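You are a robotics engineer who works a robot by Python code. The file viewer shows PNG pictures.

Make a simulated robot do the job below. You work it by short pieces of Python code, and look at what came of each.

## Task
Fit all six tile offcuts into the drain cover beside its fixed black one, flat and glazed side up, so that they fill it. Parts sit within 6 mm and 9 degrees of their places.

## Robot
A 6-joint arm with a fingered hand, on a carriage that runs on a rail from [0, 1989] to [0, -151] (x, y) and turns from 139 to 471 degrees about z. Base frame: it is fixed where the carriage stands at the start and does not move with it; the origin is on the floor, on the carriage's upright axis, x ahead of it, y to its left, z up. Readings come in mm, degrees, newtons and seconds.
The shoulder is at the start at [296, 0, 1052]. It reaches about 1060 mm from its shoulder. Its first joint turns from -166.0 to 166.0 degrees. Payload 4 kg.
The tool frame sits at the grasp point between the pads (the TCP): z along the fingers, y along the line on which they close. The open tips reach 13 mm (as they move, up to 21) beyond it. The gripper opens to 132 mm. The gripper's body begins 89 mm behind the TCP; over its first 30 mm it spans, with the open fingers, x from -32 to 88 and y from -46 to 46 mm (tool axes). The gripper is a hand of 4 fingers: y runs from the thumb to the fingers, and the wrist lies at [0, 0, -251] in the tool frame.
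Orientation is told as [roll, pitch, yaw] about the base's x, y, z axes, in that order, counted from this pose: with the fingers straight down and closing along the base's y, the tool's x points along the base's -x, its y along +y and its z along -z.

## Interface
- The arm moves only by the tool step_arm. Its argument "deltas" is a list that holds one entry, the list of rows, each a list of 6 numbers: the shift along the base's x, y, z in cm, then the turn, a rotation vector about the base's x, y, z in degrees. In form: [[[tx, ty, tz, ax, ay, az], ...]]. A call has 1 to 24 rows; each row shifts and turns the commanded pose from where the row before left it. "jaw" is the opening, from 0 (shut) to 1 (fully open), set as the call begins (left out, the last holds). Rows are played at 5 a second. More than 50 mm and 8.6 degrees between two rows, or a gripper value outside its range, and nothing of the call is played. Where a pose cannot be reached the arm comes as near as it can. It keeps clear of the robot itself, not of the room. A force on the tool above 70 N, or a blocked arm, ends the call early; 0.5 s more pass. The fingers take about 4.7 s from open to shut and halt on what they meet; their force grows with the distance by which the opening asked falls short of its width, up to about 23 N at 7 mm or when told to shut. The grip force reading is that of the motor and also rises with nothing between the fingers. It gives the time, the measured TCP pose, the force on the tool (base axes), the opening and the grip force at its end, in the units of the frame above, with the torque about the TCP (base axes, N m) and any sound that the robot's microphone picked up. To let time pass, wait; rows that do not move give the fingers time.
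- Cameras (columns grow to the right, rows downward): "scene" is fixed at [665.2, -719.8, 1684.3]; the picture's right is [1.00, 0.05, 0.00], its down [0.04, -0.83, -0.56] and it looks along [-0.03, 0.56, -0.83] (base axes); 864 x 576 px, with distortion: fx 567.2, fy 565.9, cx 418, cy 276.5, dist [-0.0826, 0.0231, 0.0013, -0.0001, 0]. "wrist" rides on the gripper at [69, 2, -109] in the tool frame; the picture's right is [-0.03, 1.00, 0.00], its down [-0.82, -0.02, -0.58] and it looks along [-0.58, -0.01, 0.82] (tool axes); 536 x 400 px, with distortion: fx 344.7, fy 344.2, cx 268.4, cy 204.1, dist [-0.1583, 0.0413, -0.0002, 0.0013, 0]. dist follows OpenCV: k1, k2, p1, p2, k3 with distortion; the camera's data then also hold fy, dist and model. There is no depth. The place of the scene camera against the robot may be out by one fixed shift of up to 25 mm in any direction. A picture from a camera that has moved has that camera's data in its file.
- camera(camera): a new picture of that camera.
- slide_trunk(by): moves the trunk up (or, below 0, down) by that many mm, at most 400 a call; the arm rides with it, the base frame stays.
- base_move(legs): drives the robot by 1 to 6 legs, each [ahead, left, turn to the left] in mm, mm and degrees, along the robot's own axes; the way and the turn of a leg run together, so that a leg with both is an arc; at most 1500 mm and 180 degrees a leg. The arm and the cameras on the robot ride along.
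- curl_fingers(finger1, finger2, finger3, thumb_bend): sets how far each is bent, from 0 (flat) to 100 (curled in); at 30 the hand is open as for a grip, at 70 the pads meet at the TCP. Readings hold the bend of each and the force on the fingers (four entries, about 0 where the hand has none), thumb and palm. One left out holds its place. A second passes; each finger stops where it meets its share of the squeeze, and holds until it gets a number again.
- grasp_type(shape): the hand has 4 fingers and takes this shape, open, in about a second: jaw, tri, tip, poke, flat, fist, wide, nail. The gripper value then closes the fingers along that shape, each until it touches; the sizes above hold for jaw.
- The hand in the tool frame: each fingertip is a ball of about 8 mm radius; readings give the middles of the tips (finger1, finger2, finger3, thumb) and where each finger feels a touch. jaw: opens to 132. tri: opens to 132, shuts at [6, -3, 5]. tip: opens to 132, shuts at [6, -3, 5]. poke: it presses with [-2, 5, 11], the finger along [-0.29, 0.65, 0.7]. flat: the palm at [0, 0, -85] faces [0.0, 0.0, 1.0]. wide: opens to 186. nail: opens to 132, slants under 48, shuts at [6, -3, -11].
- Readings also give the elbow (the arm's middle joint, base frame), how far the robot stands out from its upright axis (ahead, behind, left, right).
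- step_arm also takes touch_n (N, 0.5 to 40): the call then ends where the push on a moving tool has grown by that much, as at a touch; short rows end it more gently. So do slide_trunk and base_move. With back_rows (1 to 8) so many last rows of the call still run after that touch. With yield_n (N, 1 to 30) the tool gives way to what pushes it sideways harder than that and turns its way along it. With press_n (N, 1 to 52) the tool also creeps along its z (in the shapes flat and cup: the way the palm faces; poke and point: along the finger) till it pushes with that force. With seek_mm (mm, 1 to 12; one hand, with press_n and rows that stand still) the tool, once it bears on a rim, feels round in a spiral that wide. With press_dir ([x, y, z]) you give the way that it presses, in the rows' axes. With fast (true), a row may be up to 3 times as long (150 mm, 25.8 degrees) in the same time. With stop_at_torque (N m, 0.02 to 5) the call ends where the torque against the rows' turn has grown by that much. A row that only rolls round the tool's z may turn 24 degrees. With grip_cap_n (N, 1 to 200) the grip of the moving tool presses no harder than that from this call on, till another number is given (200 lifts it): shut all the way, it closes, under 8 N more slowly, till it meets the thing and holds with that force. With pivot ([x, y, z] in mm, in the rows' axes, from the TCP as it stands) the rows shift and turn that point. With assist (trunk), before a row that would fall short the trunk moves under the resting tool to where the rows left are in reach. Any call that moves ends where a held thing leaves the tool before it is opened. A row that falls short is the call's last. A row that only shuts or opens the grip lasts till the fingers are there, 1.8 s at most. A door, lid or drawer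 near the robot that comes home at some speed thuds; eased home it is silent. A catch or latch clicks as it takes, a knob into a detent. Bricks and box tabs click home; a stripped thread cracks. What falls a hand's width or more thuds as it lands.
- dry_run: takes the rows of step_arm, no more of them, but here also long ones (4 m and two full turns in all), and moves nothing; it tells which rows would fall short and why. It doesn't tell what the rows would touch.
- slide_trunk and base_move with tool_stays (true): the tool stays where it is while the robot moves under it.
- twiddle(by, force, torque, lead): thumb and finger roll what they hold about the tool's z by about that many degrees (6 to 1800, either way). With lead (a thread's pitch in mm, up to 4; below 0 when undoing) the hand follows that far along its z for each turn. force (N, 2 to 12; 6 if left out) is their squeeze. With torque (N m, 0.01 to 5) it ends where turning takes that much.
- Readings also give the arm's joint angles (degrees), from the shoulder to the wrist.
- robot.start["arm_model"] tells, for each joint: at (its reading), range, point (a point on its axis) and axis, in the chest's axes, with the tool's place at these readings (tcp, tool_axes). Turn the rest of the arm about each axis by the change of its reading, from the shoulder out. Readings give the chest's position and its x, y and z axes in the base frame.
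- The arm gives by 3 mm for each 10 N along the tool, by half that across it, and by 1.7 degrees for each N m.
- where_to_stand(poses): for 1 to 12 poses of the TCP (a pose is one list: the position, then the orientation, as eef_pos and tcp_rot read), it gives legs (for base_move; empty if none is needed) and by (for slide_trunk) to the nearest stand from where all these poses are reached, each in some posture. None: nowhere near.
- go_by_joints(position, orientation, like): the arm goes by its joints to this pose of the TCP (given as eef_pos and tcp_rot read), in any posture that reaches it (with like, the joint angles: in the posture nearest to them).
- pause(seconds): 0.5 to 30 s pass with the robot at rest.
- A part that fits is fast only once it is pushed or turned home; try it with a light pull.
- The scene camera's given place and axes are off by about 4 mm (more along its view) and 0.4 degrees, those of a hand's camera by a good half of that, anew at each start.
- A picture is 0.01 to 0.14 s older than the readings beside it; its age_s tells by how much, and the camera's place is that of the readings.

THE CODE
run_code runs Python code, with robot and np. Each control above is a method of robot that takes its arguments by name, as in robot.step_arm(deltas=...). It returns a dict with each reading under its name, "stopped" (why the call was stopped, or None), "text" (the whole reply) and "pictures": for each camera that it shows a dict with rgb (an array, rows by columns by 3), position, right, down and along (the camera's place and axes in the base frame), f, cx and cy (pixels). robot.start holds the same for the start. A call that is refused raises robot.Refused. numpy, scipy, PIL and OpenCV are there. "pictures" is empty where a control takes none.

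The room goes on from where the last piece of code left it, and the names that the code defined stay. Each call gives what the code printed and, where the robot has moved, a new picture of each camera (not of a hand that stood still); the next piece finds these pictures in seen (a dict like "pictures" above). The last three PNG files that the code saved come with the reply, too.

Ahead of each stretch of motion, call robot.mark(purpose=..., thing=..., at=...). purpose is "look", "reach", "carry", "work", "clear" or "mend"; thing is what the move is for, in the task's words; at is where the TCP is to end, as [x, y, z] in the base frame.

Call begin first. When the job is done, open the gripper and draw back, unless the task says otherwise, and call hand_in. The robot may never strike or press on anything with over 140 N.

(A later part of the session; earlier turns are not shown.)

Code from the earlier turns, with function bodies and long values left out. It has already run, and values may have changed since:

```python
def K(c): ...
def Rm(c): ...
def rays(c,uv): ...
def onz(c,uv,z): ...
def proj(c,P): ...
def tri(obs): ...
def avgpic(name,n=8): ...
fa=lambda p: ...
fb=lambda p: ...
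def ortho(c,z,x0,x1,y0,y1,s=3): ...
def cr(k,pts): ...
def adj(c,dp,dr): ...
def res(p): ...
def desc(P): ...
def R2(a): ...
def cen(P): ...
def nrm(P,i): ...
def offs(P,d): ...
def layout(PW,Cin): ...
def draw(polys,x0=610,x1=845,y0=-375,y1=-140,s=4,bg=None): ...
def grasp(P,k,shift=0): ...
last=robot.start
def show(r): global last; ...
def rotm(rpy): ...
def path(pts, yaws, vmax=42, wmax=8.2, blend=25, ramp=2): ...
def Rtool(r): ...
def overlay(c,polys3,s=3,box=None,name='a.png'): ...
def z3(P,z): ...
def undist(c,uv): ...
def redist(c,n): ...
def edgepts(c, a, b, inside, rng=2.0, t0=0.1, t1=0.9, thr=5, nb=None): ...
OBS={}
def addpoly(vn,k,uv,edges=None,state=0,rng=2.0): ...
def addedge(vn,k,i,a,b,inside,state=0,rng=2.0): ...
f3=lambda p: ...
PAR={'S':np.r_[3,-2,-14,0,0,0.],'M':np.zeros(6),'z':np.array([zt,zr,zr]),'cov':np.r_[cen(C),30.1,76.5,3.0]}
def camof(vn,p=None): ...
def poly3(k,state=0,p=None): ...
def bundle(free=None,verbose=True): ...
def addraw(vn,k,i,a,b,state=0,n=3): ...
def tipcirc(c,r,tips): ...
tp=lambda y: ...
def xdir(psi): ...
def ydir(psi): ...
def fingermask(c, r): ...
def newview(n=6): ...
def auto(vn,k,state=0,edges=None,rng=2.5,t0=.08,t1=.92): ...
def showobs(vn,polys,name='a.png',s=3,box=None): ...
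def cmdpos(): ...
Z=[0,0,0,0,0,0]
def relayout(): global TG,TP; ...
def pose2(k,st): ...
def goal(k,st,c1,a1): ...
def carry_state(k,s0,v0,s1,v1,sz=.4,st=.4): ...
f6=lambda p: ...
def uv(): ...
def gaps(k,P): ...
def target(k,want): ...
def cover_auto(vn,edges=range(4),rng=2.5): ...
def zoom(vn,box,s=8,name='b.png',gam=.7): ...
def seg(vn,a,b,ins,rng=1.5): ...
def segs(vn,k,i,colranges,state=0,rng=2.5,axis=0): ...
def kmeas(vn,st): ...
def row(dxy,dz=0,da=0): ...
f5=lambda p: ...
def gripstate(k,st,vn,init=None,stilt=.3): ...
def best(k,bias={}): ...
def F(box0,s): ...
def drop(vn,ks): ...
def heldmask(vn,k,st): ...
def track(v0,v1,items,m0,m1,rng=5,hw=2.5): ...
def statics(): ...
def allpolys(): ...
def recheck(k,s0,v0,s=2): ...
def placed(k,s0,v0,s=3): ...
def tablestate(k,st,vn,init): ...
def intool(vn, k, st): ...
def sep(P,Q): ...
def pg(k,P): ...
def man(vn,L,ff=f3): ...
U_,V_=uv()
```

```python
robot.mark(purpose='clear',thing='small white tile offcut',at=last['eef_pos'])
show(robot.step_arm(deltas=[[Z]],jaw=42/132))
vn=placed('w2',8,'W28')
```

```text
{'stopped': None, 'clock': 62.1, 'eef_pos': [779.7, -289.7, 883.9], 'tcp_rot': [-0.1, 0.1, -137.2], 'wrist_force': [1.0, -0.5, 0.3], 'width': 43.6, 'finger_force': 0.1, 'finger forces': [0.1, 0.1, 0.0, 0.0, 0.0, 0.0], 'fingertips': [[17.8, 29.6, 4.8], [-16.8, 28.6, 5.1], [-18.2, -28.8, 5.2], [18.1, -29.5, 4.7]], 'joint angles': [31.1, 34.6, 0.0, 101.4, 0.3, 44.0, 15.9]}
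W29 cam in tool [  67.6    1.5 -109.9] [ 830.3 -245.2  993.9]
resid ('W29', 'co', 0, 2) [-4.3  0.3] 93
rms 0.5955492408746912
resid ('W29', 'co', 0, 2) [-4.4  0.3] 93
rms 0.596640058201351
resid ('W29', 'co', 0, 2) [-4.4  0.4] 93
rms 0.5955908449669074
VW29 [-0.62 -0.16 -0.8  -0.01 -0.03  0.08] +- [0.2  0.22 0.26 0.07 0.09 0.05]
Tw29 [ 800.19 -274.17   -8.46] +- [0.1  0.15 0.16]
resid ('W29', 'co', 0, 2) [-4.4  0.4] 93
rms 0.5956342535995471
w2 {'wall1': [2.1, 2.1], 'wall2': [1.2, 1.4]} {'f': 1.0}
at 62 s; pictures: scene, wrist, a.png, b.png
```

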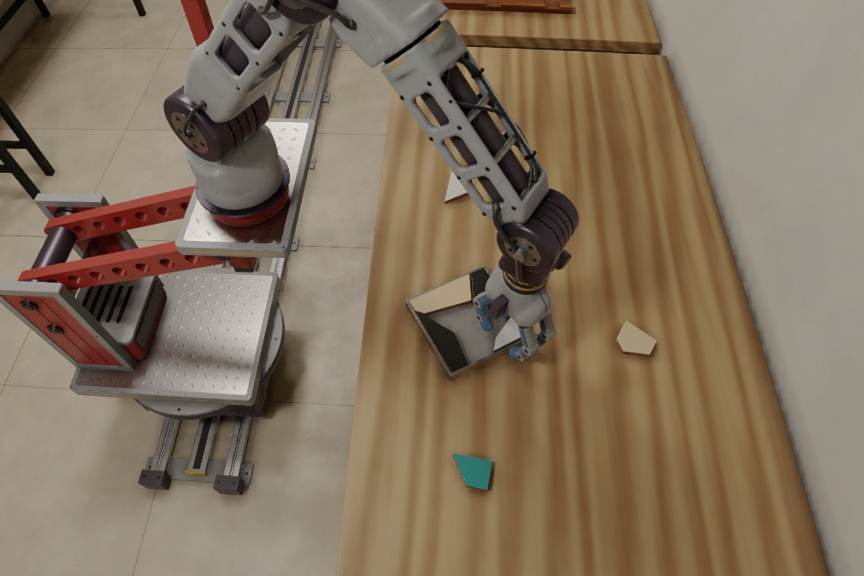

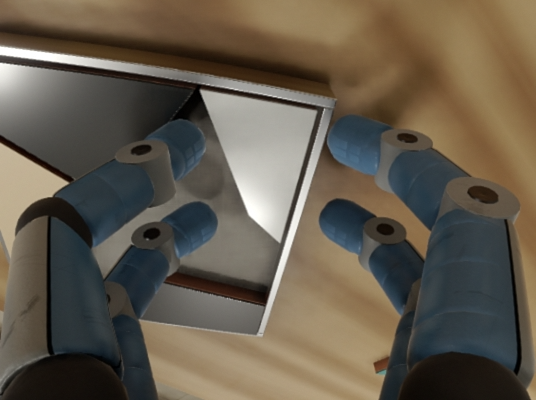

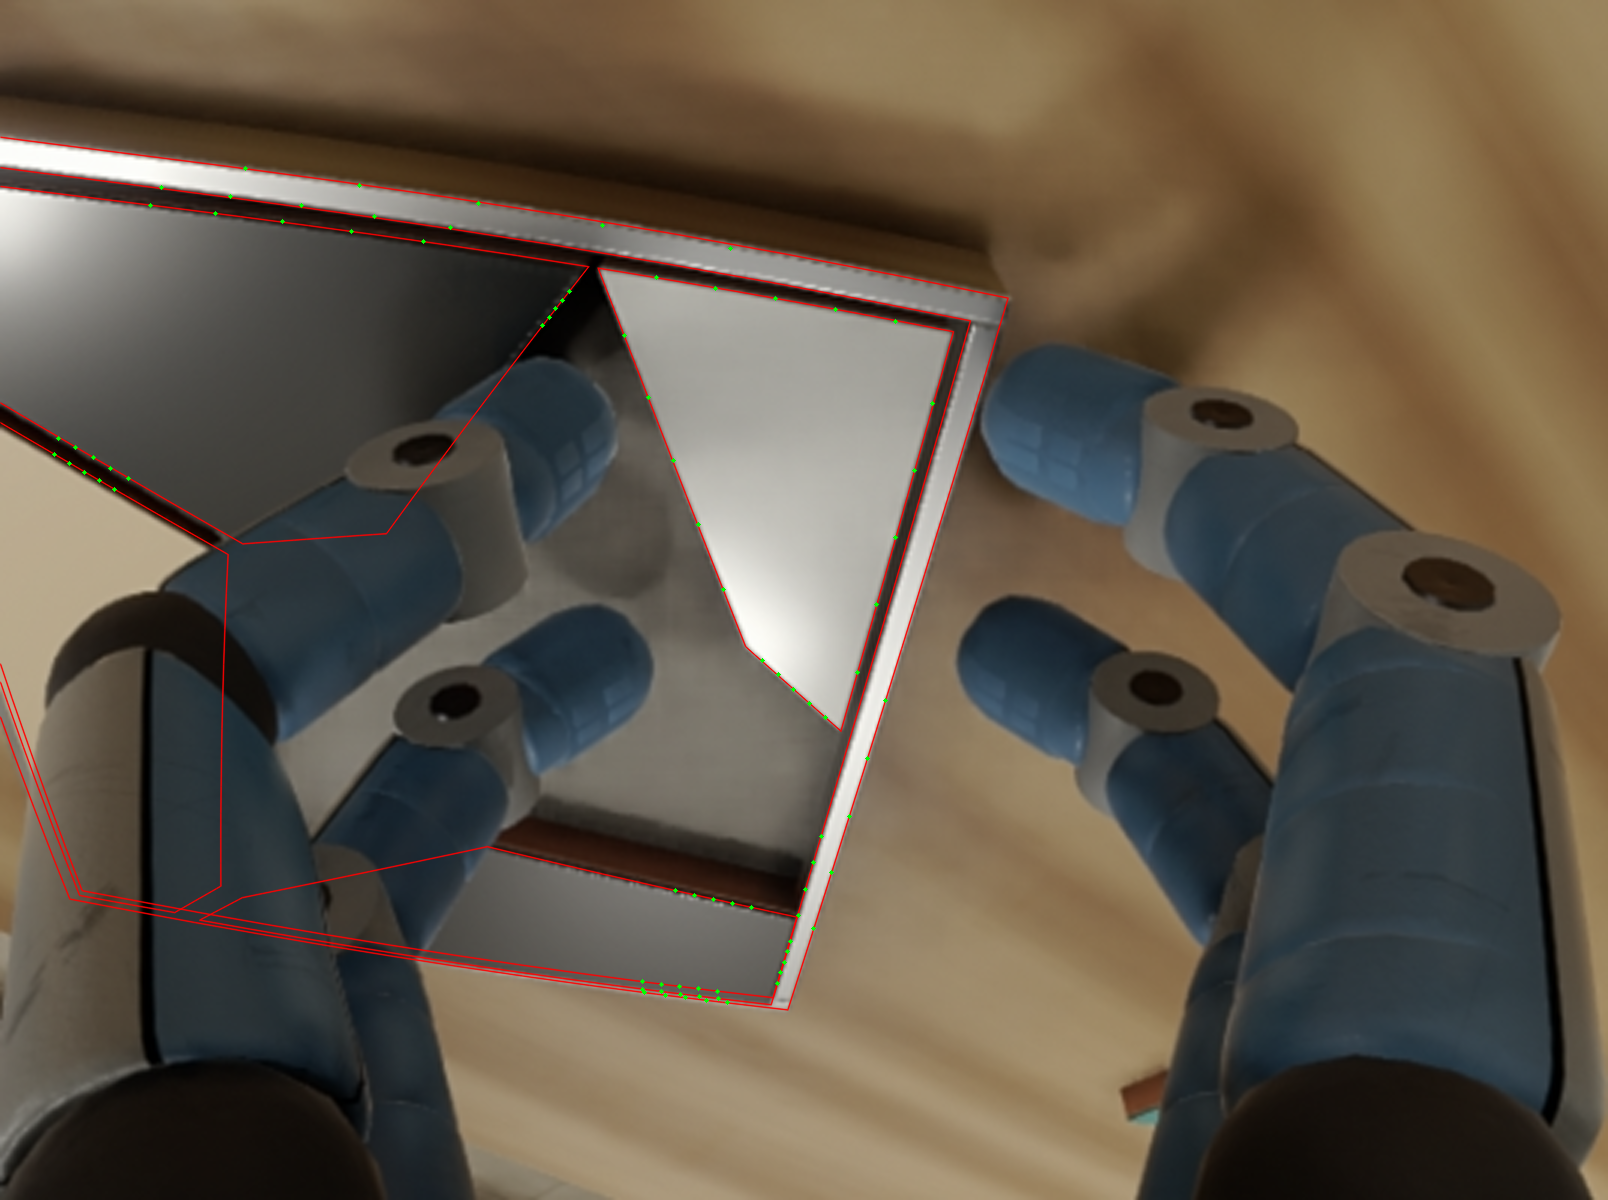

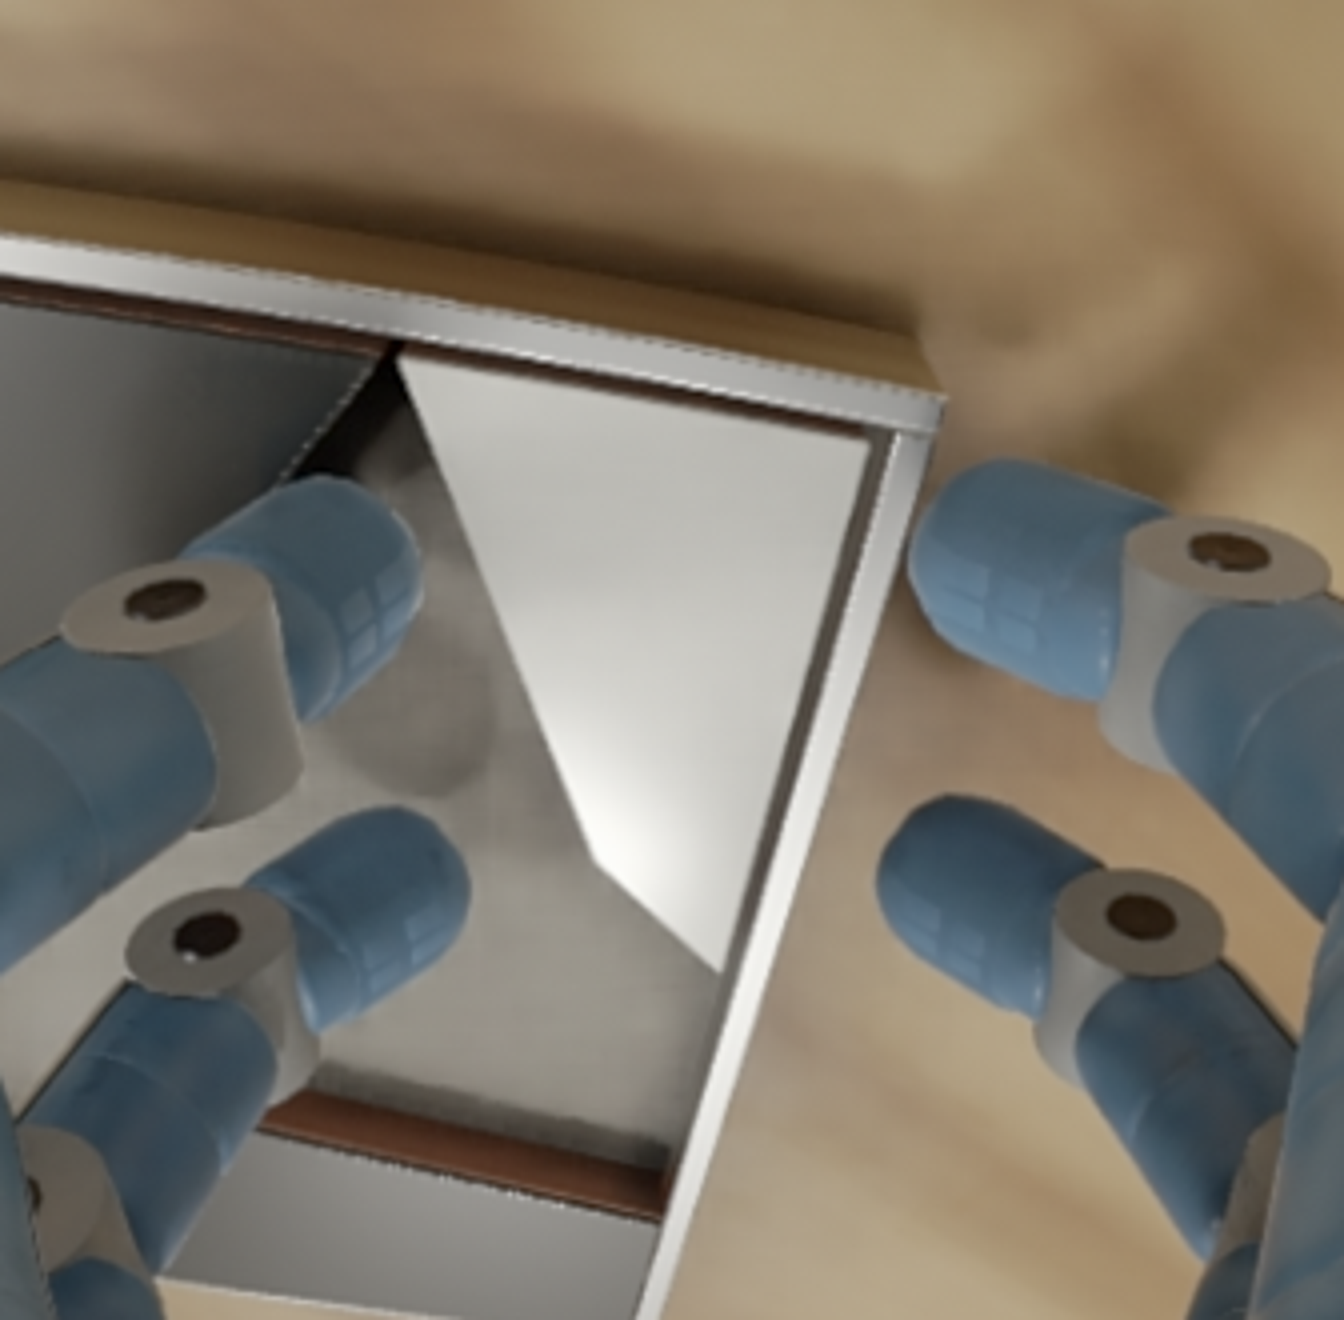

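```python
OBS.pop(('W29','co',0,2),None)
psi=-137.2; dp=np.array([np.cos(np.radians(-26)),np.sin(np.radians(-26))]); d0=-7*xdir(psi)+4*ydir(psi); p=np.array(last['eef_pos'])
robot.mark(purpose='work',thing='small white tile offcut',at=np.r_[p[:2]+d0+6*dp,p[2]-4].tolist())
rows=[row(d0*.55,-1.5),row(d0*.45,-2.5)]+[row(dp)]*7
show(robot.step_arm(deltas=[rows],touch_n=2))
PAR['Tw29_']=PAR['Tw29'].copy(); PAR['Tw29'][:2]+=2*dp; keep=PAR.pop('Tw29_')
vn=placed('w2',9,'W29',2); PAR['Tw29']=keep
for k in('bs','t','w1'):
    P=poly3(k)[:,:2]; m,psi,w,mg=grasp(P,k); print(k,m,psi,w,mg); print(np.c_[(P-m)@xdir(psi),(P-m)@ydir(psi)].round(1).tolist())
```

```text
{'stopped': "stopped in row 9: the force on the tool changed by as much as was asked; the commanded pose now lies on the row's line, as far along as the tool got", 'clock': 64.8, 'eef_pos': [781.5, -300.4, 880.2], 'tcp_rot': [-0.1, 0.1, -137.2], 'wrist_force': [-1.6, 1.9, 1.3], 'width': 42.0, 'finger_force': 0.1, 'finger forces': [0.0, 0.0, 0.0, 0.0, 2.4, 0.0], 'fingertips': [[17.9, 29.1, 5.5], [-16.8, 28.6, 5.1], [-18.2, -28.8, 5.2], [17.4, -29.6, 6.0]], 'joint angles': [31.8, 35.7, 0.0, 99.9, 0.4, 44.4, 15.1]}
W30 cam in tool [  69.1    2.5 -109.1] [ 833.9 -255.6  989.4]
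resid ('W29', 'w2', 9, 0) [-10.2 -12.3] 60
resid ('W29', 'w2', 9, 1) [-8.8 -8.6] 60
resid ('W29', 'w2', 9, 2) [14.3 11.7] 60
resid ('W29', 'w2', 9, 3) [9.3 9.8] 35
resid ('W30', 'f', 0, 3) [0.7 2.6] 44
rms 1.2896362936486987
resid ('W29', 'w2', 9, 0) [-10.2 -12.3] 60
resid ('W29', 'w2', 9, 1) [-8.8 -8.6] 60
resid ('W29', 'w2', 9, 2) [14.3 11.7] 60
resid ('W29', 'w2', 9, 3) [9.3 9.8] 35
rms 1.2887344120454283
resid ('W29', 'w2', 9, 0) [-10.2 -12.3] 60
resid ('W29', 'w2', 9, 1) [-8.8 -8.6] 60
resid ('W29', 'w2', 9, 2) [14.3 11.7] 60
resid ('W29', 'w2', 9, 3) [9.3 9.8] 35
rms 1.2844316754964666
VW30 [-1.12  0.01 -0.09  0.08 -0.    0.08] +- [0.18 0.22 0.24 0.07 0.09 0.06]
Tw210 [ 802.44 -275.89   -8.77] +- [0.1  0.14 0.17]
resid ('W29', 'w2', 9, 0) [-10.2 -12.3] 60
resid ('W29', 'w2', 9, 1) [-8.8 -8.6] 60
resid ('W29', 'w2', 9, 2) [14.3 11.7] 60
resid ('W29', 'w2', 9, 3) [9.3 9.8] 35
rms 1.2846169461497552
w2 {'wall1': [-0.2, -0.6], 'wall2': [0.2, 0.2]} {'f': 3.9}
bs [ 982.9504857  -285.53598167] 58.7996727351223 56.38323441814665 [25.5 15.  11.3 18.2]
[[15.1, 28.2], [30.1, 9.7], [11.3, -28.2], [-18.1, -28.2], [-25.5, 28.2]]
t [ 723.72773305 -502.54924584] -9.149230422759231 40.2760936036919 [22.4 33.8  7.2 21.5]
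[[33.8, 20.3], [7.2, -20.2], [-21.4, -20.0], [-22.3, 20.0]]
w1 [697.99842498  33.99064435] 86.81668095032532 40.34944481817212 [33.3 46.  15.  16. ]
[[46.5, 24.4], [15.7, -21.6], [-15.2, -18.7], [-40.5, -3.1], [-32.4, 17.1]]
at 65 s; pictures: scene, wrist, a.png, b.png
```

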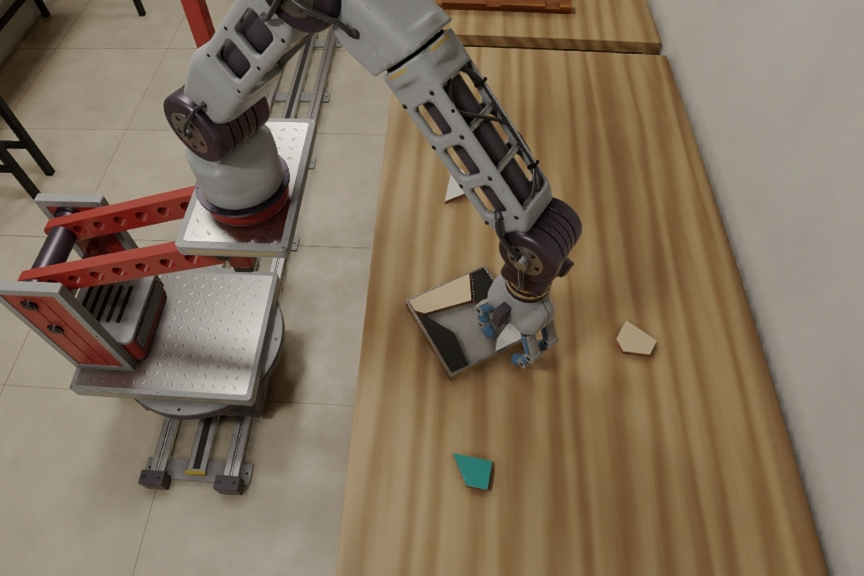

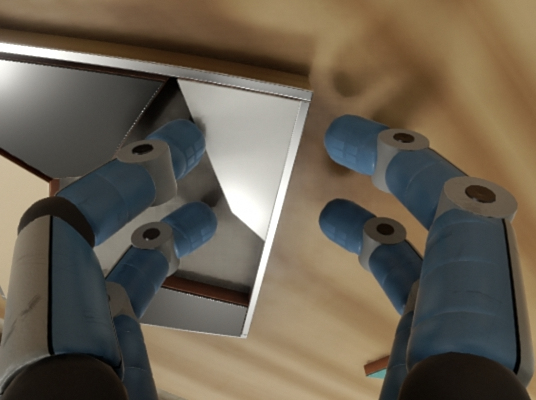

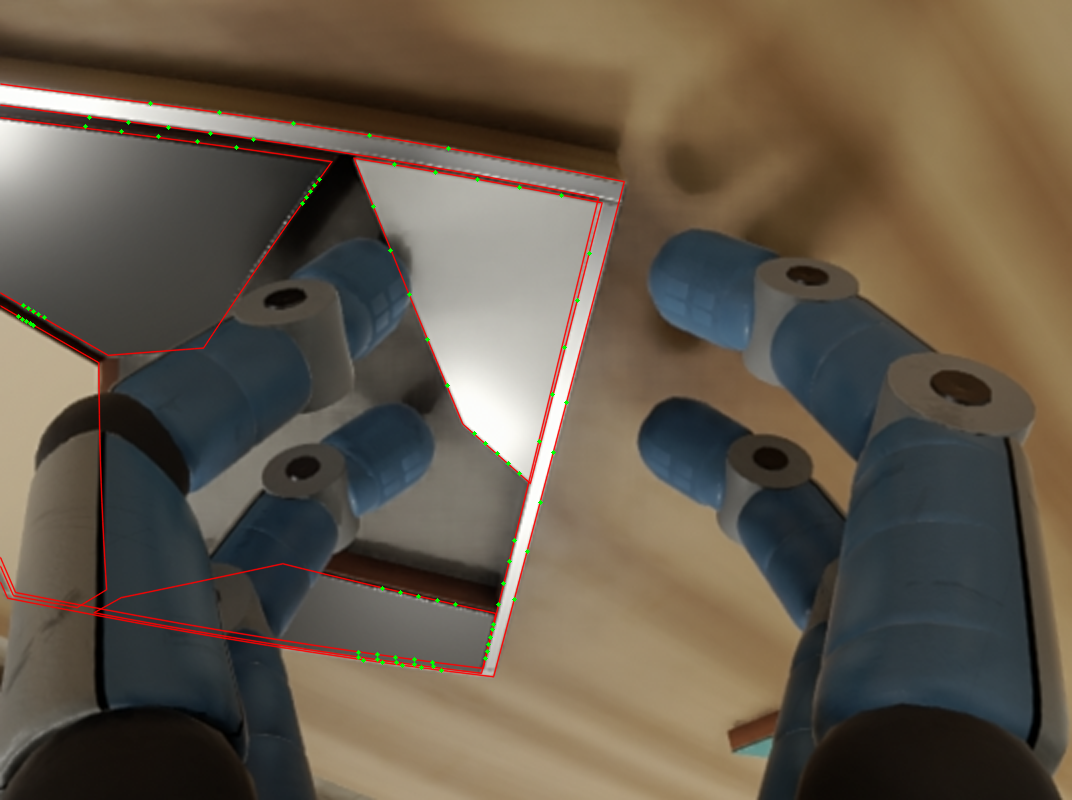

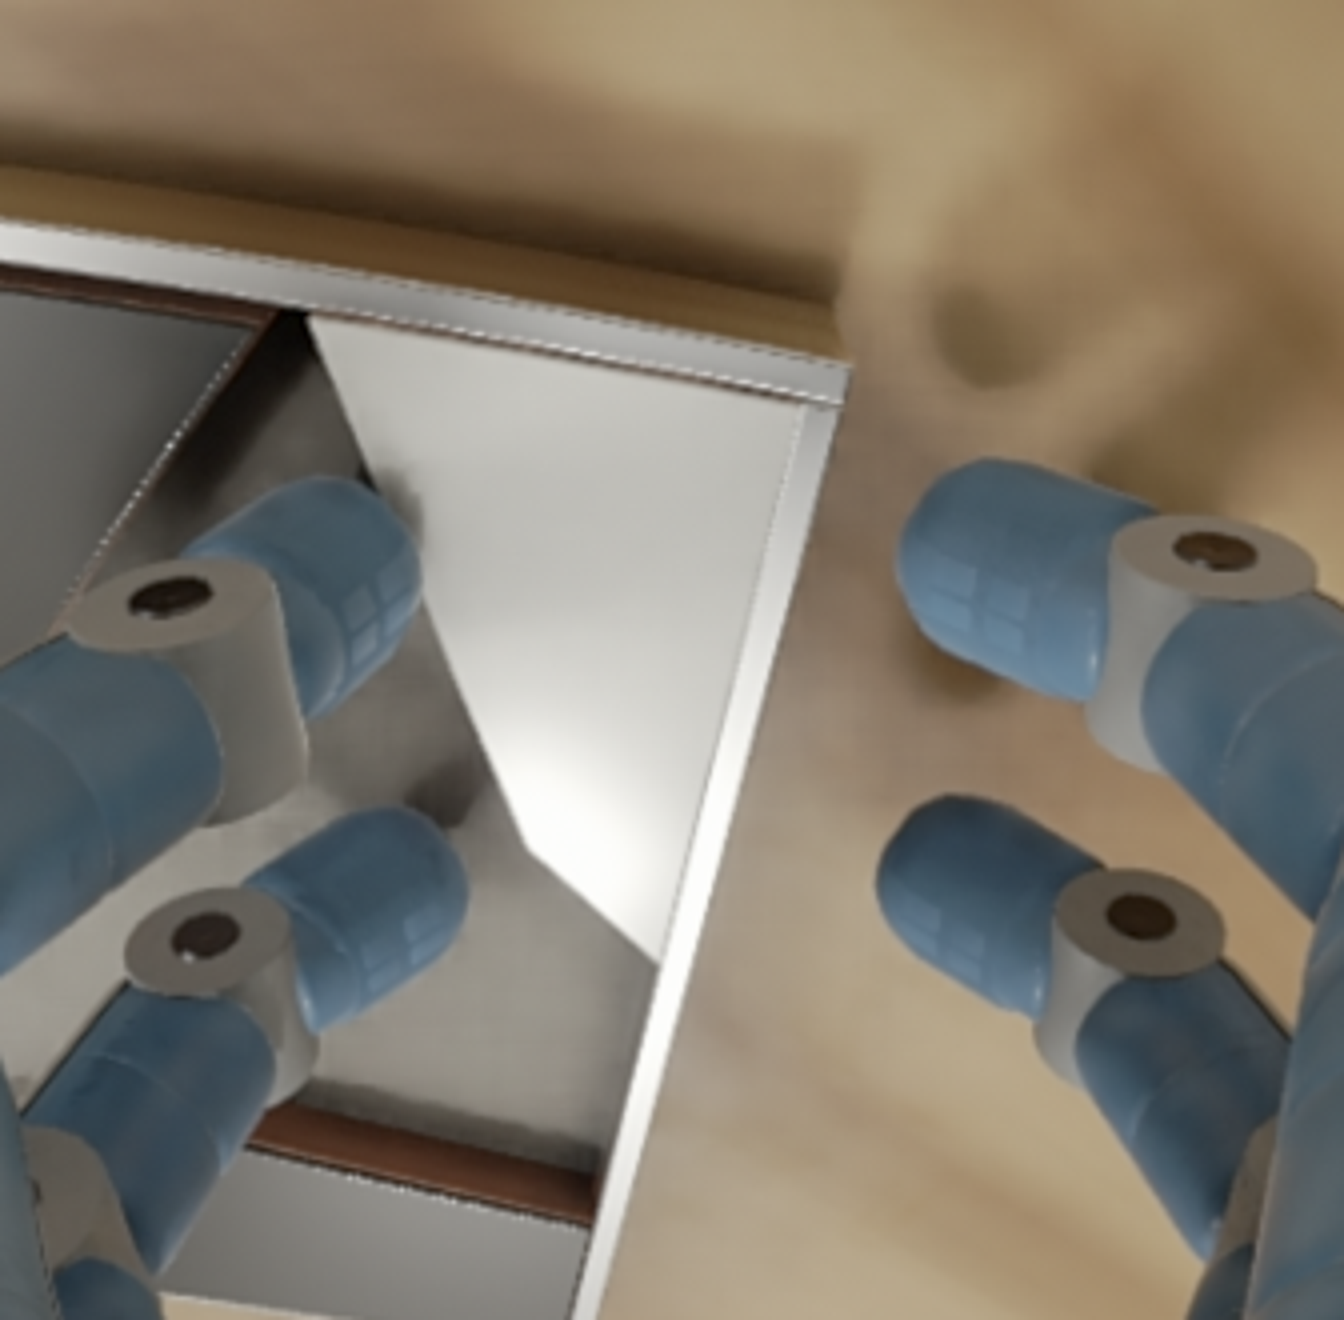

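```python
def contact(Q,x,sg,r=6.7):
    # ball coming along -sg*y at given x: returns y of centre and normal angle
    bestc=None
    for i in range(len(Q)):
        n=nrm(Q,i)*(1 if cen_sign(Q)>0 else -1); a,b=Q[i]+r*n,Q[(i+1)%len(Q)]+r*n
        if sg*n[1]>0 and min(a[0],b[0])<=x<=max(a[0],b[0]):
            y=a[1]+(b[1]-a[1])*(x-a[0])/(b[0]-a[0]); c=(sg*y,np.degrees(np.arcsin(n[0])))
            if bestc is None or c[0]>bestc[0]: bestc=c
        dx=x-Q[i][0]
        if abs(dx)<r:
            c=(sg*Q[i][1]+np.sqrt(r*r-dx*dx),np.degrees(np.arcsin(dx/r)))
            if bestc is None or c[0]>bestc[0]+1e-9: bestc=c
    return bestc or (0,90)
def cen_sign(P): return np.sum(P[:,0]*np.roll(P[:,1],-1)-P[:,1]*np.roll(P[:,0],-1))
for k in('bs','t','w1'):
    P=poly3(k)[:,:2]; c=cen(P); R=[]
    for psi in np.arange(-180,0,2.):
        Q=np.c_[(P-c)@xdir(psi),(P-c)@ydir(psi)]
        for x0 in np.arange(-15,15.1,1):
            C_=[[contact(Q,x0+e+sx,sg) for sx in(18,-18) for sg in(1,-1)] for e in(-1.5,0,1.5)]
            R.append((max(abs(cc[1]) for L in C_ for cc in L),psi,x0,np.round(C_[1],1).tolist()))
    R.sort(key=lambda r:r[0]); print(k)
    seenp=[]
    for r in R:
        if all(abs(r[1]-s)>7 for s in seenp): print('  ',round(r[0],1),r[1:]); seenp.append(r[1])
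        if len(seenp)>3: break
```

```text
bs
   17.1 (np.float64(-22.0), np.float64(-10.0), [[32.2, -16.6], [34.0, -17.1], [21.5, -16.6], [22.9, -17.1]])
   24.6 (np.float64(-14.0), np.float64(-8.0), [[36.0, -24.6], [32.1, -9.1], [19.5, -24.6], [26.4, -9.1]])
   25.1 (np.float64(-30.0), np.float64(-13.0), [[29.7, -8.6], [35.6, -25.1], [24.2, -8.6], [18.8, -25.1]])
   32.6 (np.float64(-6.0), np.float64(-6.0), [[40.9, -8.5], [30.4, -1.1], [18.6, -32.6], [29.5, -14.4]])
t
   24.2 (np.float64(-90.0), np.float64(-4.0), [[31.6, -0.3], [33.7, -24.2], [25.1, -10.4], [17.5, -24.2]])
   28.5 (np.float64(-38.0), np.float64(12.0), [[11.7, 28.5], [12.4, 27.8], [31.3, 28.5], [29.6, -12.8]])
   32.2 (np.float64(-98.0), np.float64(-6.0), [[29.2, -2.4], [37.1, -32.2], [27.6, -11.6], [14.4, -32.2]])
   35.8 (np.float64(-30.0), np.float64(2.0), [[18.8, 20.5], [16.4, 35.8], [31.2, -12.3], [24.9, -21.2]])
w1
   18.5 (np.float64(-80.0), np.float64(-2.0), [[29.7, 18.4], [20.1, 18.5], [26.9, -7.9], [32.1, 18.5]])
   26.4 (np.float64(-88.0), np.float64(0.0), [[28.2, 26.4], [21.2, 10.5], [29.4, -7.8], [27.9, 10.5]])
   26.5 (np.float64(-72.0), np.float64(-6.0), [[31.6, 10.4], [21.0, 26.5], [23.8, -15.9], [38.9, 26.5]])
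   29.5 (np.float64(-128.0), np.float64(-15.0), [[35.0, 12.7], [29.5, -29.5], [22.1, -21.4], [9.1, -29.5]])
at 65 s; pictures: none, as the robot has not moved
```

```python
m,psi,w,mg=grasp(poly3('bs')[:,:2],'bs'); psi-=180; g=m-18*xdir(psi)
robot.mark(purpose='reach',thing='five-sided beige tile offcut',at=[float(g[0]),float(g[1]),864.])
cur=cmdpos(); y0=last['tcp_rot'][2]
rows=[row(-1.5*dp,1)]+path([cur+np.r_[-1.5*dp,1],cur+np.r_[-2*dp,34],[g[0],g[1],910]],[y0,y0,psi],ramp=1,blend=16)
show(robot.step_arm(deltas=[rows],jaw=70/132))
vn=newview(); auto(vn,'bs',rng=8)
bundle(verbose=False); auto(vn,'bs',rng=4); bundle(['V'+vn,'Pbs']); print(desc(poly3('bs')[:,:2]))
showobs(vn,[poly3('bs')],s=2)
```

```text
{'stopped': None, 'clock': 66.8, 'eef_pos': [974.0, -299.2, 908.6], 'tcp_rot': [-0.3, 0.4, -121.3], 'wrist_force': [-0.5, 0.4, 0.4], 'width': 68.9, 'finger_force': 0.1, 'finger forces': [0.0, 0.1, 0.0, 0.0, 0.0, 0.0], 'fingertips': [[18.4, 42.7, 4.7], [-18.7, 42.4, 4.8], [-18.4, -41.9, 5.3], [18.3, -43.0, 4.7]], 'joint angles': [24.0, 56.6, 0.0, 53.4, 0.4, 70.1, 7.1]}
W31 cam in tool [  70.     2.8 -109.7] [1012.9 -241.8 1018.8]
rms 0.5682159075979918
VW31 [-0.48 -0.05  0.44 -0.03  0.1  -0.01] +- [0.37 0.34 0.48 0.1  0.11 0.12]
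rms 0.5681332959113614
L [23.4 41.7 29.5 57.  40.6] dir [ -69.4   -5.3   58.   141.3 -120.9] ang [128.5 116.  116.7  96.7  82.2] A 2406
at 67 s; pictures: scene, wrist, a.png
```

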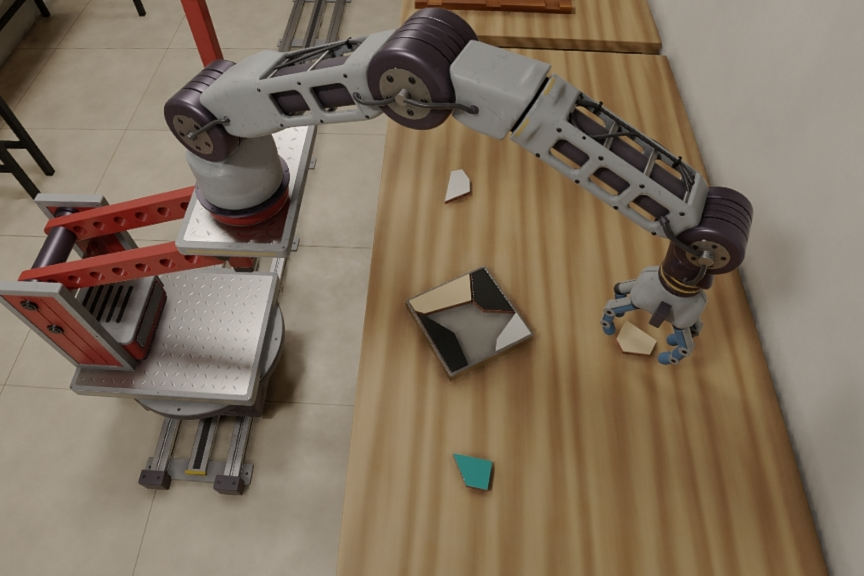

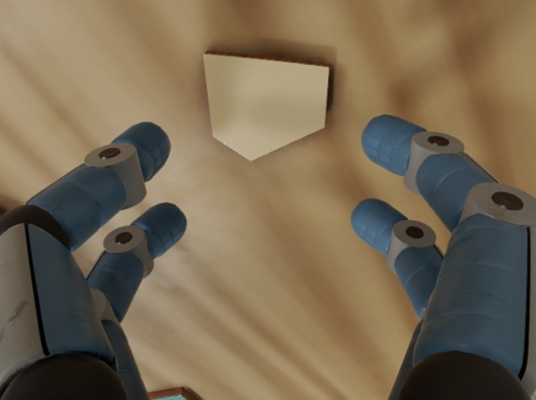

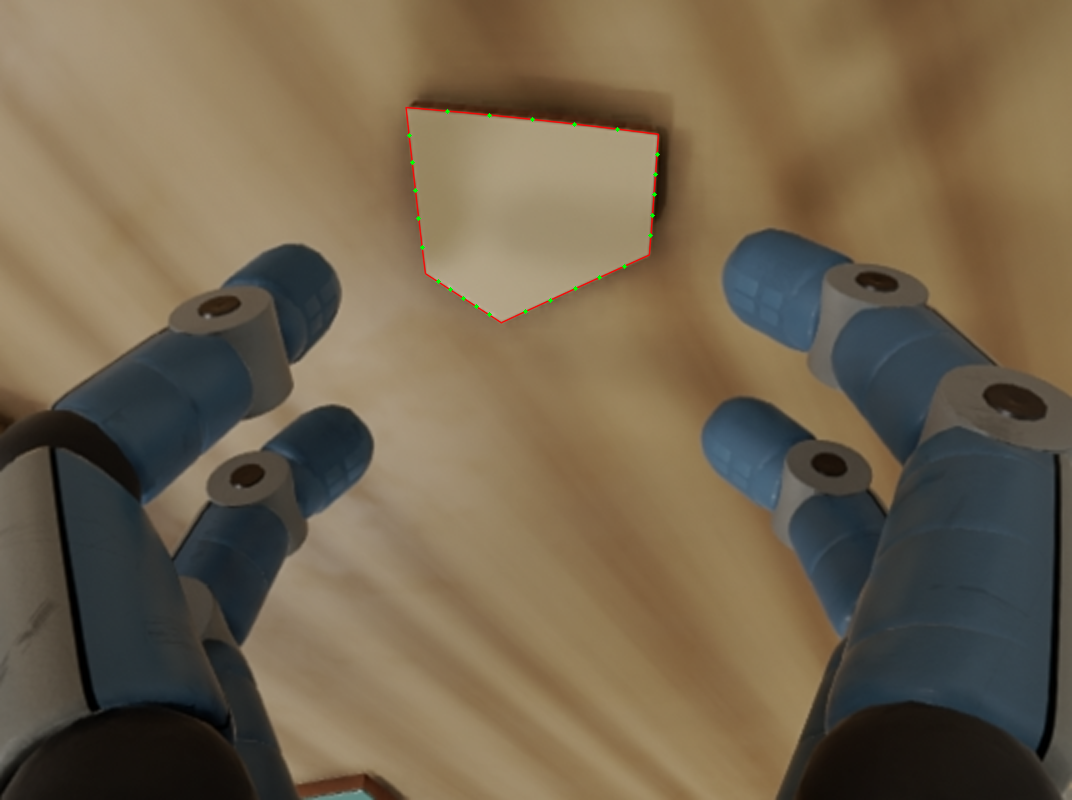

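```python
m,psi,w,mg=grasp(poly3('bs')[:,:2],'bs'); psi-=180; g=m-18*xdir(psi); cp=cmdpos(); print(g,psi,w,cp)
y0=last['tcp_rot'][2]
rows=path([cp,[g[0],g[1],885],[g[0],g[1],867]],[y0,psi,psi],vmax=22,ramp=1)
show(robot.step_arm(deltas=[rows]))
show(robot.step_arm(deltas=[[Z]*4],press_n=3))
vn=newview(); auto(vn,'bs',rng=8); bundle(['V'+vn,'VW31','Pbs']); P=intool(vn,'bs',0); print(P.round(1),cen(P[:,:2])); showobs(vn,[poly3('bs')],s=2)
```

```text
[ 974.05838361 -300.73465293] -121.45732752394764 56.10455817969311 [ 973.76335679 -301.180923    909.87577429]
{'stopped': None, 'clock': 67.8, 'eef_pos': [973.8, -299.6, 865.1], 'tcp_rot': [-0.3, 0.4, -121.3], 'wrist_force': [-0.4, -0.5, 0.0], 'width': 68.9, 'finger_force': 0.1, 'finger forces': [0.1, 0.0, 0.1, 0.0, 0.0, 0.0], 'fingertips': [[18.4, 42.7, 4.7], [-18.7, 42.4, 4.8], [-18.4, -41.9, 5.3], [18.3, -43.0, 4.7]], 'joint angles': [24.0, 59.0, 0.0, 55.5, 0.5, 65.7, 7.0]}
{'stopped': None, 'clock': 68.8, 'eef_pos': [974.9, -300.2, 863.1], 'tcp_rot': [-0.2, 0.4, -121.3], 'wrist_force': [0.9, 0.7, 3.6], 'width': 68.9, 'finger_force': 0.0, 'finger forces': [1.2, 0.9, 2.0, 0.0, 0.0, 0.0], 'fingertips': [[18.4, 42.7, 4.7], [-18.7, 42.4, 4.8], [-18.0, -43.5, 4.6], [18.3, -43.0, 4.7]], 'joint angles': [24.0, 59.1, 0.0, 55.5, 0.4, 65.5, 7.0]}
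W32 cam in tool [  68.6    1.1 -109.7] [1011.4 -243.   973.3]
VW32 [0.24 0.3  0.51 0.01 0.   0.01] +- [0.29 0.3  0.35 0.11 0.11 0.11]
VW31 [-0.59 -0.19  0.13 -0.04  0.09 -0.02] +- [0.37 0.33 0.41 0.1  0.11 0.11]
rms 0.5666334489927908
[[  1.6 -28.1   4.1]
 [-12.8  -9.8   4. ]
 [  5.2  27.5   4. ]
 [ 34.6  28.    4.2]
 [ 42.2 -28.4   4.4]] [16.83338698 -2.04363378]
at 69 s; pictures: scene, wrist, a.png
```

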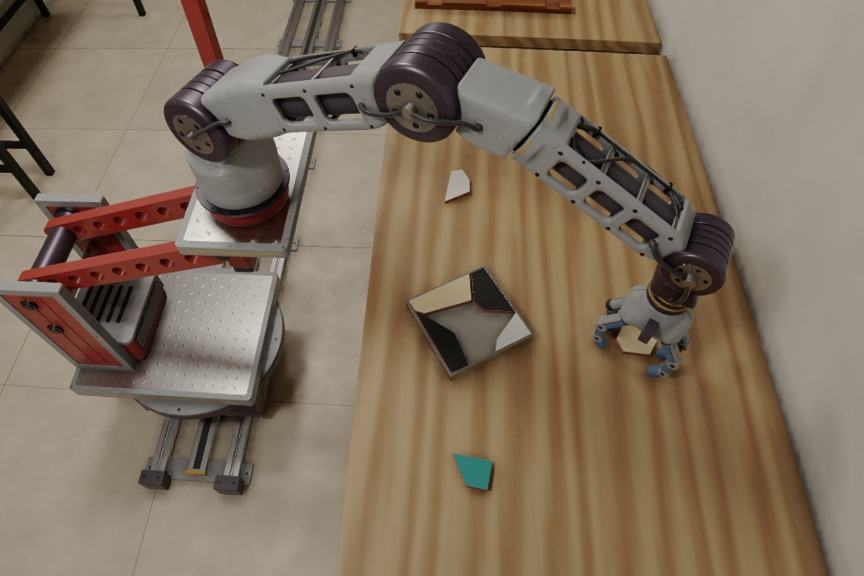

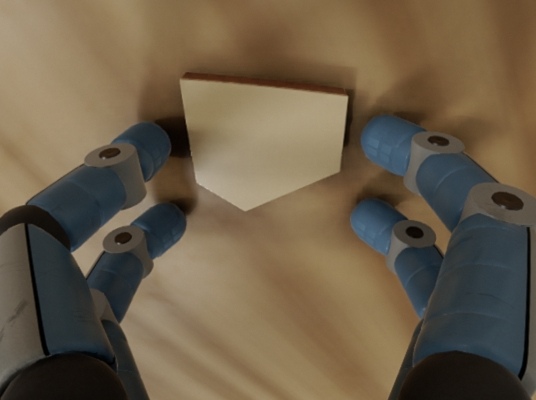

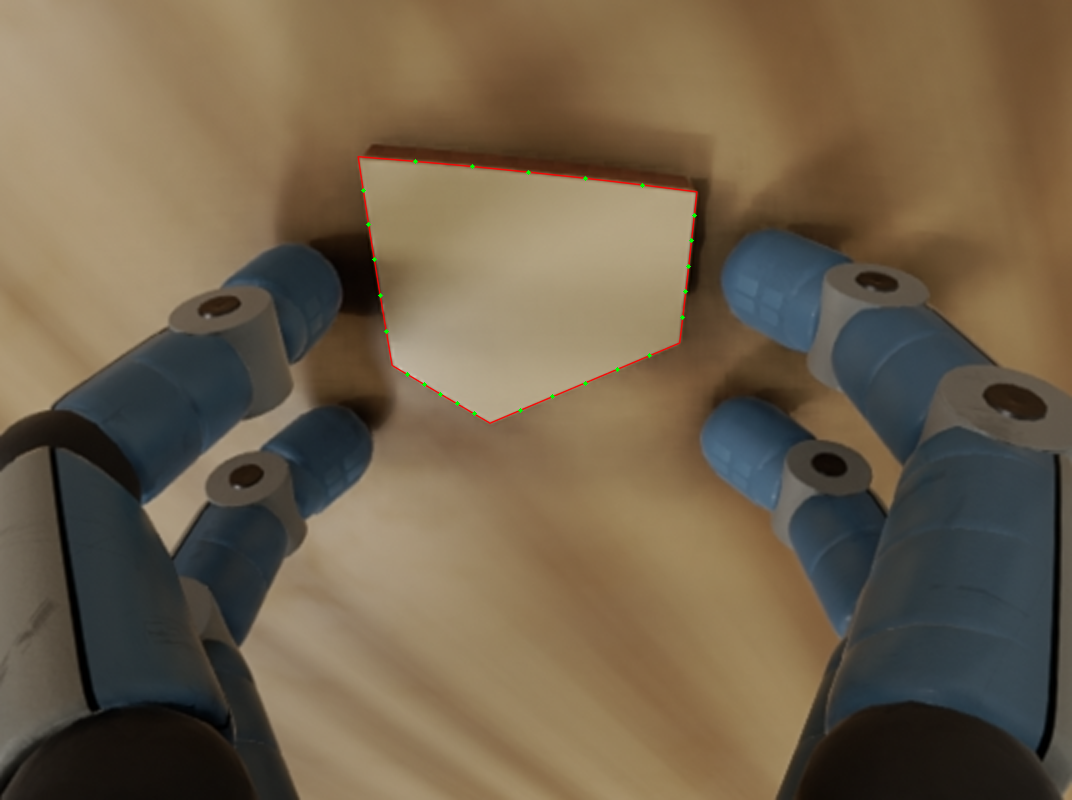

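```python
show(robot.step_arm(deltas=[[Z]*4],jaw=45/132,grip_cap_n=10,press_n=3)); print(last.get('touch'))
vn=newview(); gripstate('bs',1,vn,None,1.0); showobs(vn,[poly3('bs',1)],s=2); print(intool(vn,'bs',1).round(1))
relayout(); print(best('bs')); c1,a1=target('bs',{'wall1':2.0,'k':None,'w2':None}); g,da=goal('bs',1,c1,a1); print(g,da)
```

```text
{'stopped': None, 'clock': 71.1, 'eef_pos': [974.6, -300.3, 862.9], 'tcp_rot': [-0.1, 0.5, -121.2], 'wrist_force': [-0.7, 0.2, 3.6], 'width': 43.7, 'finger_force': 3.5, 'finger forces': [10.8, 0.1, 0.0, 0.0, 9.1, 0.0], 'fingertips': [[17.5, 33.6, 4.9], [-17.4, 17.4, 2.1], [-17.4, -16.8, 1.7], [17.5, -32.1, 4.9]], 'joint angles': [24.1, 58.9, 0.0, 55.8, 0.6, 65.3, 6.9]}
[[17.7, 30.3, 6.9], None, None, [18.6, -27.4, 4.6]]
W33 cam in tool [  68.2    1.3 -109.9] [1010.7 -243.6  973.4]
resid ('W33', 'bs', 1, 4) [ 0.2 -2.9] 24
rms 0.5748222827933384
Tbs1 [1000.66 -282.35    0.    860.22   -0.1    -0.07] +- [0.57 0.57 0.26 0.27 0.52 0.46]
VW33 [-0.   -0.    0.2  -0.01  0.    0.  ] +- [0.5  0.5  0.34 0.12 0.12 0.12]
rms 0.56304511654072
[[  1.9 -27.5   3.9]
 [-12.4  -9.2   3.7]
 [  5.6  28.1   3.8]
 [ 35.   28.6   4. ]
 [ 42.5 -27.8   4.2]]
gaps [1.83 1.71] rms 0.21
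bs {'wall1': [13.7, 13.9], 'k': [7.3, 7.3], 'w2': [7.3, 7.4]} {'k': 7.3, 'w2': 7.3}
(array([ 724.5359015 , -292.99585598]), np.float64(151.5151498429174))
bs {'wall1': [1.9, 2.1], 'k': [4.0, 3.8], 'w2': [3.8, 3.9]} {'k': 3.8, 'w2': 3.8}
[ 739.78976262 -296.00441171] 151.37829694403618
at 71 s; pictures: scene, wrist, a.png
```

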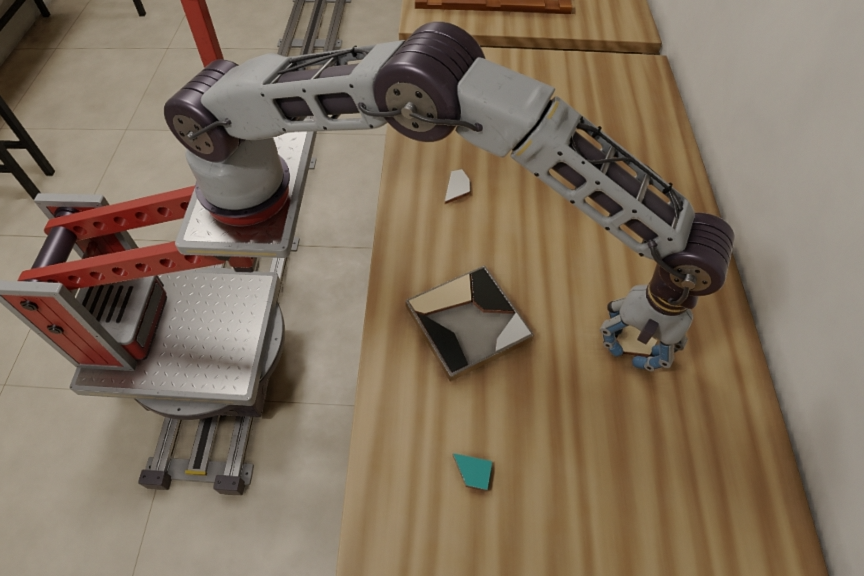

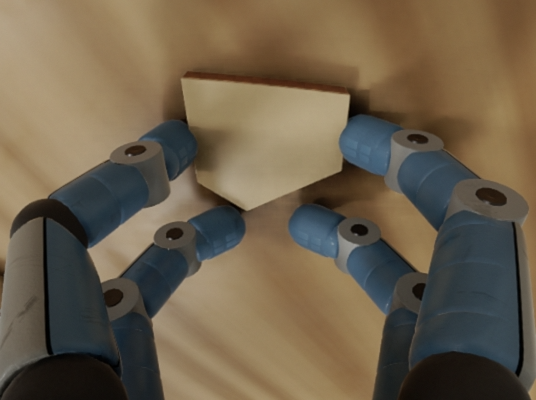

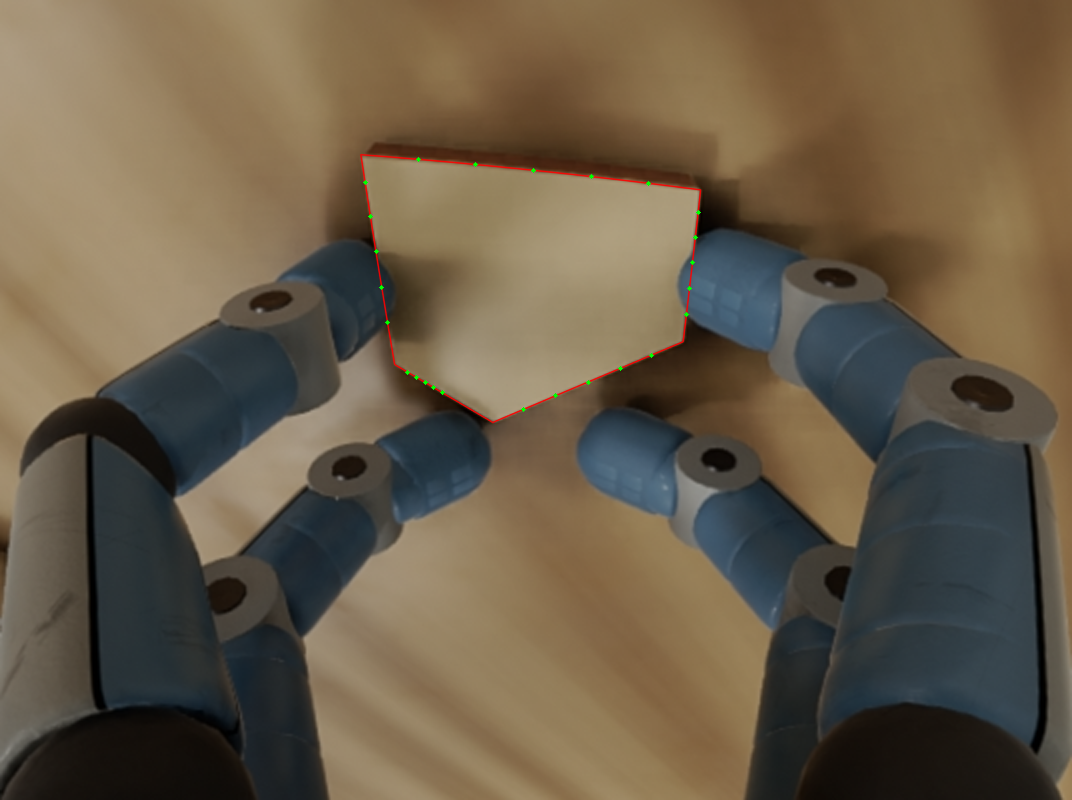

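```python
c1,a1=target('bs',{'wall1':2.5,'k':None,'w2':None}); g,da=goal('bs',1,c1,a1)
robot.mark(purpose='carry',thing='five-sided beige tile offcut',at=[float(g[0]),float(g[1]),885.])
cur=np.array(last['eef_pos']); y0=last['tcp_rot'][2]
show(robot.step_arm(deltas=[[row([0,0],5),row([0,0],8)]]))
vn=newview(2); carry_state('bs',1,'W33',2,vn,1.0,4)
for rng in(5,2): auto(vn,'bs',2,rng=rng); bundle(['Tbs2'],rng==2)
if last['stopped'] is None and abs(PAR['Tbs2'][4:]).max()<3 and min(last['finger forces'][0],last['finger forces'][4])>4:
    rows=path([cur+[0,0,13],[cur[0]-5,cur[1],912],[g[0],g[1],912],[g[0],g[1],889]],[y0,y0+8,y0+da-3,y0+da],vmax=30,wmax=8.4,ramp=1,blend=18); print(len(rows))
    show(robot.step_arm(deltas=[rows]))
    v0=vn; vn=newview(); carry_state('bs',2,v0,3,vn,.6,2)
    for rng in(5,2): auto(vn,'bs',3,rng=rng); bundle(['Tbs3'],rng==2)
    showobs(vn,allpolys()+[poly3('bs',3)]); zoom(vn,(0,0,536,330),3)
```

```text
bs {'wall1': [2.4, 2.6], 'k': [4.1, 4.0], 'w2': [4.0, 4.1]} {'k': 4.0, 'w2': 4.0}
{'stopped': None, 'clock': 72.0, 'eef_pos': [972.3, -300.0, 875.1], 'tcp_rot': [-0.2, 0.4, -121.2], 'wrist_force': [0.1, -0.5, 0.2], 'width': 43.6, 'finger_force': 4.7, 'finger forces': [9.1, 0.0, 0.0, 0.1, 9.1, 0.0], 'fingertips': [[17.5, 33.6, 4.9], [-17.4, 17.4, 2.1], [-17.4, -16.8, 1.7], [17.5, -32.1, 4.9]], 'joint angles': [24.0, 58.1, 0.0, 55.8, 0.5, 66.2, 7.0]}
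W34 cam in tool [  69.3    2.2 -109.5] [1010.  -242.7  985.1]
resid ('W34', 'bs', 2, 0) [ 0.9 -8.9] 17
rms 0.652182042613673
Tbs2 [ 999.38 -281.22    0.29  871.58   -0.49   -0.88] +- [0.12 0.16 0.25 0.33 0.59 0.57]
rms 0.5623472697649915
20
{'stopped': None, 'clock': 76.5, 'eef_pos': [738.8, -294.0, 888.0], 'tcp_rot': [0.0, 0.3, 30.1], 'wrist_force': [-0.6, 0.5, -0.1], 'width': 45.8, 'finger_force': 8.3, 'finger forces': [6.4, 0.0, 0.0, 0.1, 6.5, 0.0], 'fingertips': [[18.8, 35.5, 5.4], [-17.6, 24.7, 3.8], [-17.7, -24.9, 3.9], [17.8, -32.7, 5.7]], 'joint angles': [33.5, 31.2, 0.0, 107.1, -0.4, 41.9, -153.3]}
W35 cam in tool [  69.3   -0.1 -109.6] [ 679.4 -328.5  998. ]
rms 0.560721576726794
Tbs3 [ 707.08 -299.2   151.62  884.16    0.11    0.7 ] +- [0.11 0.15 0.24 0.3  0.65 0.38]
rms 0.5607950270749238
at 77 s; pictures: scene, wrist, a.png, b.png
```

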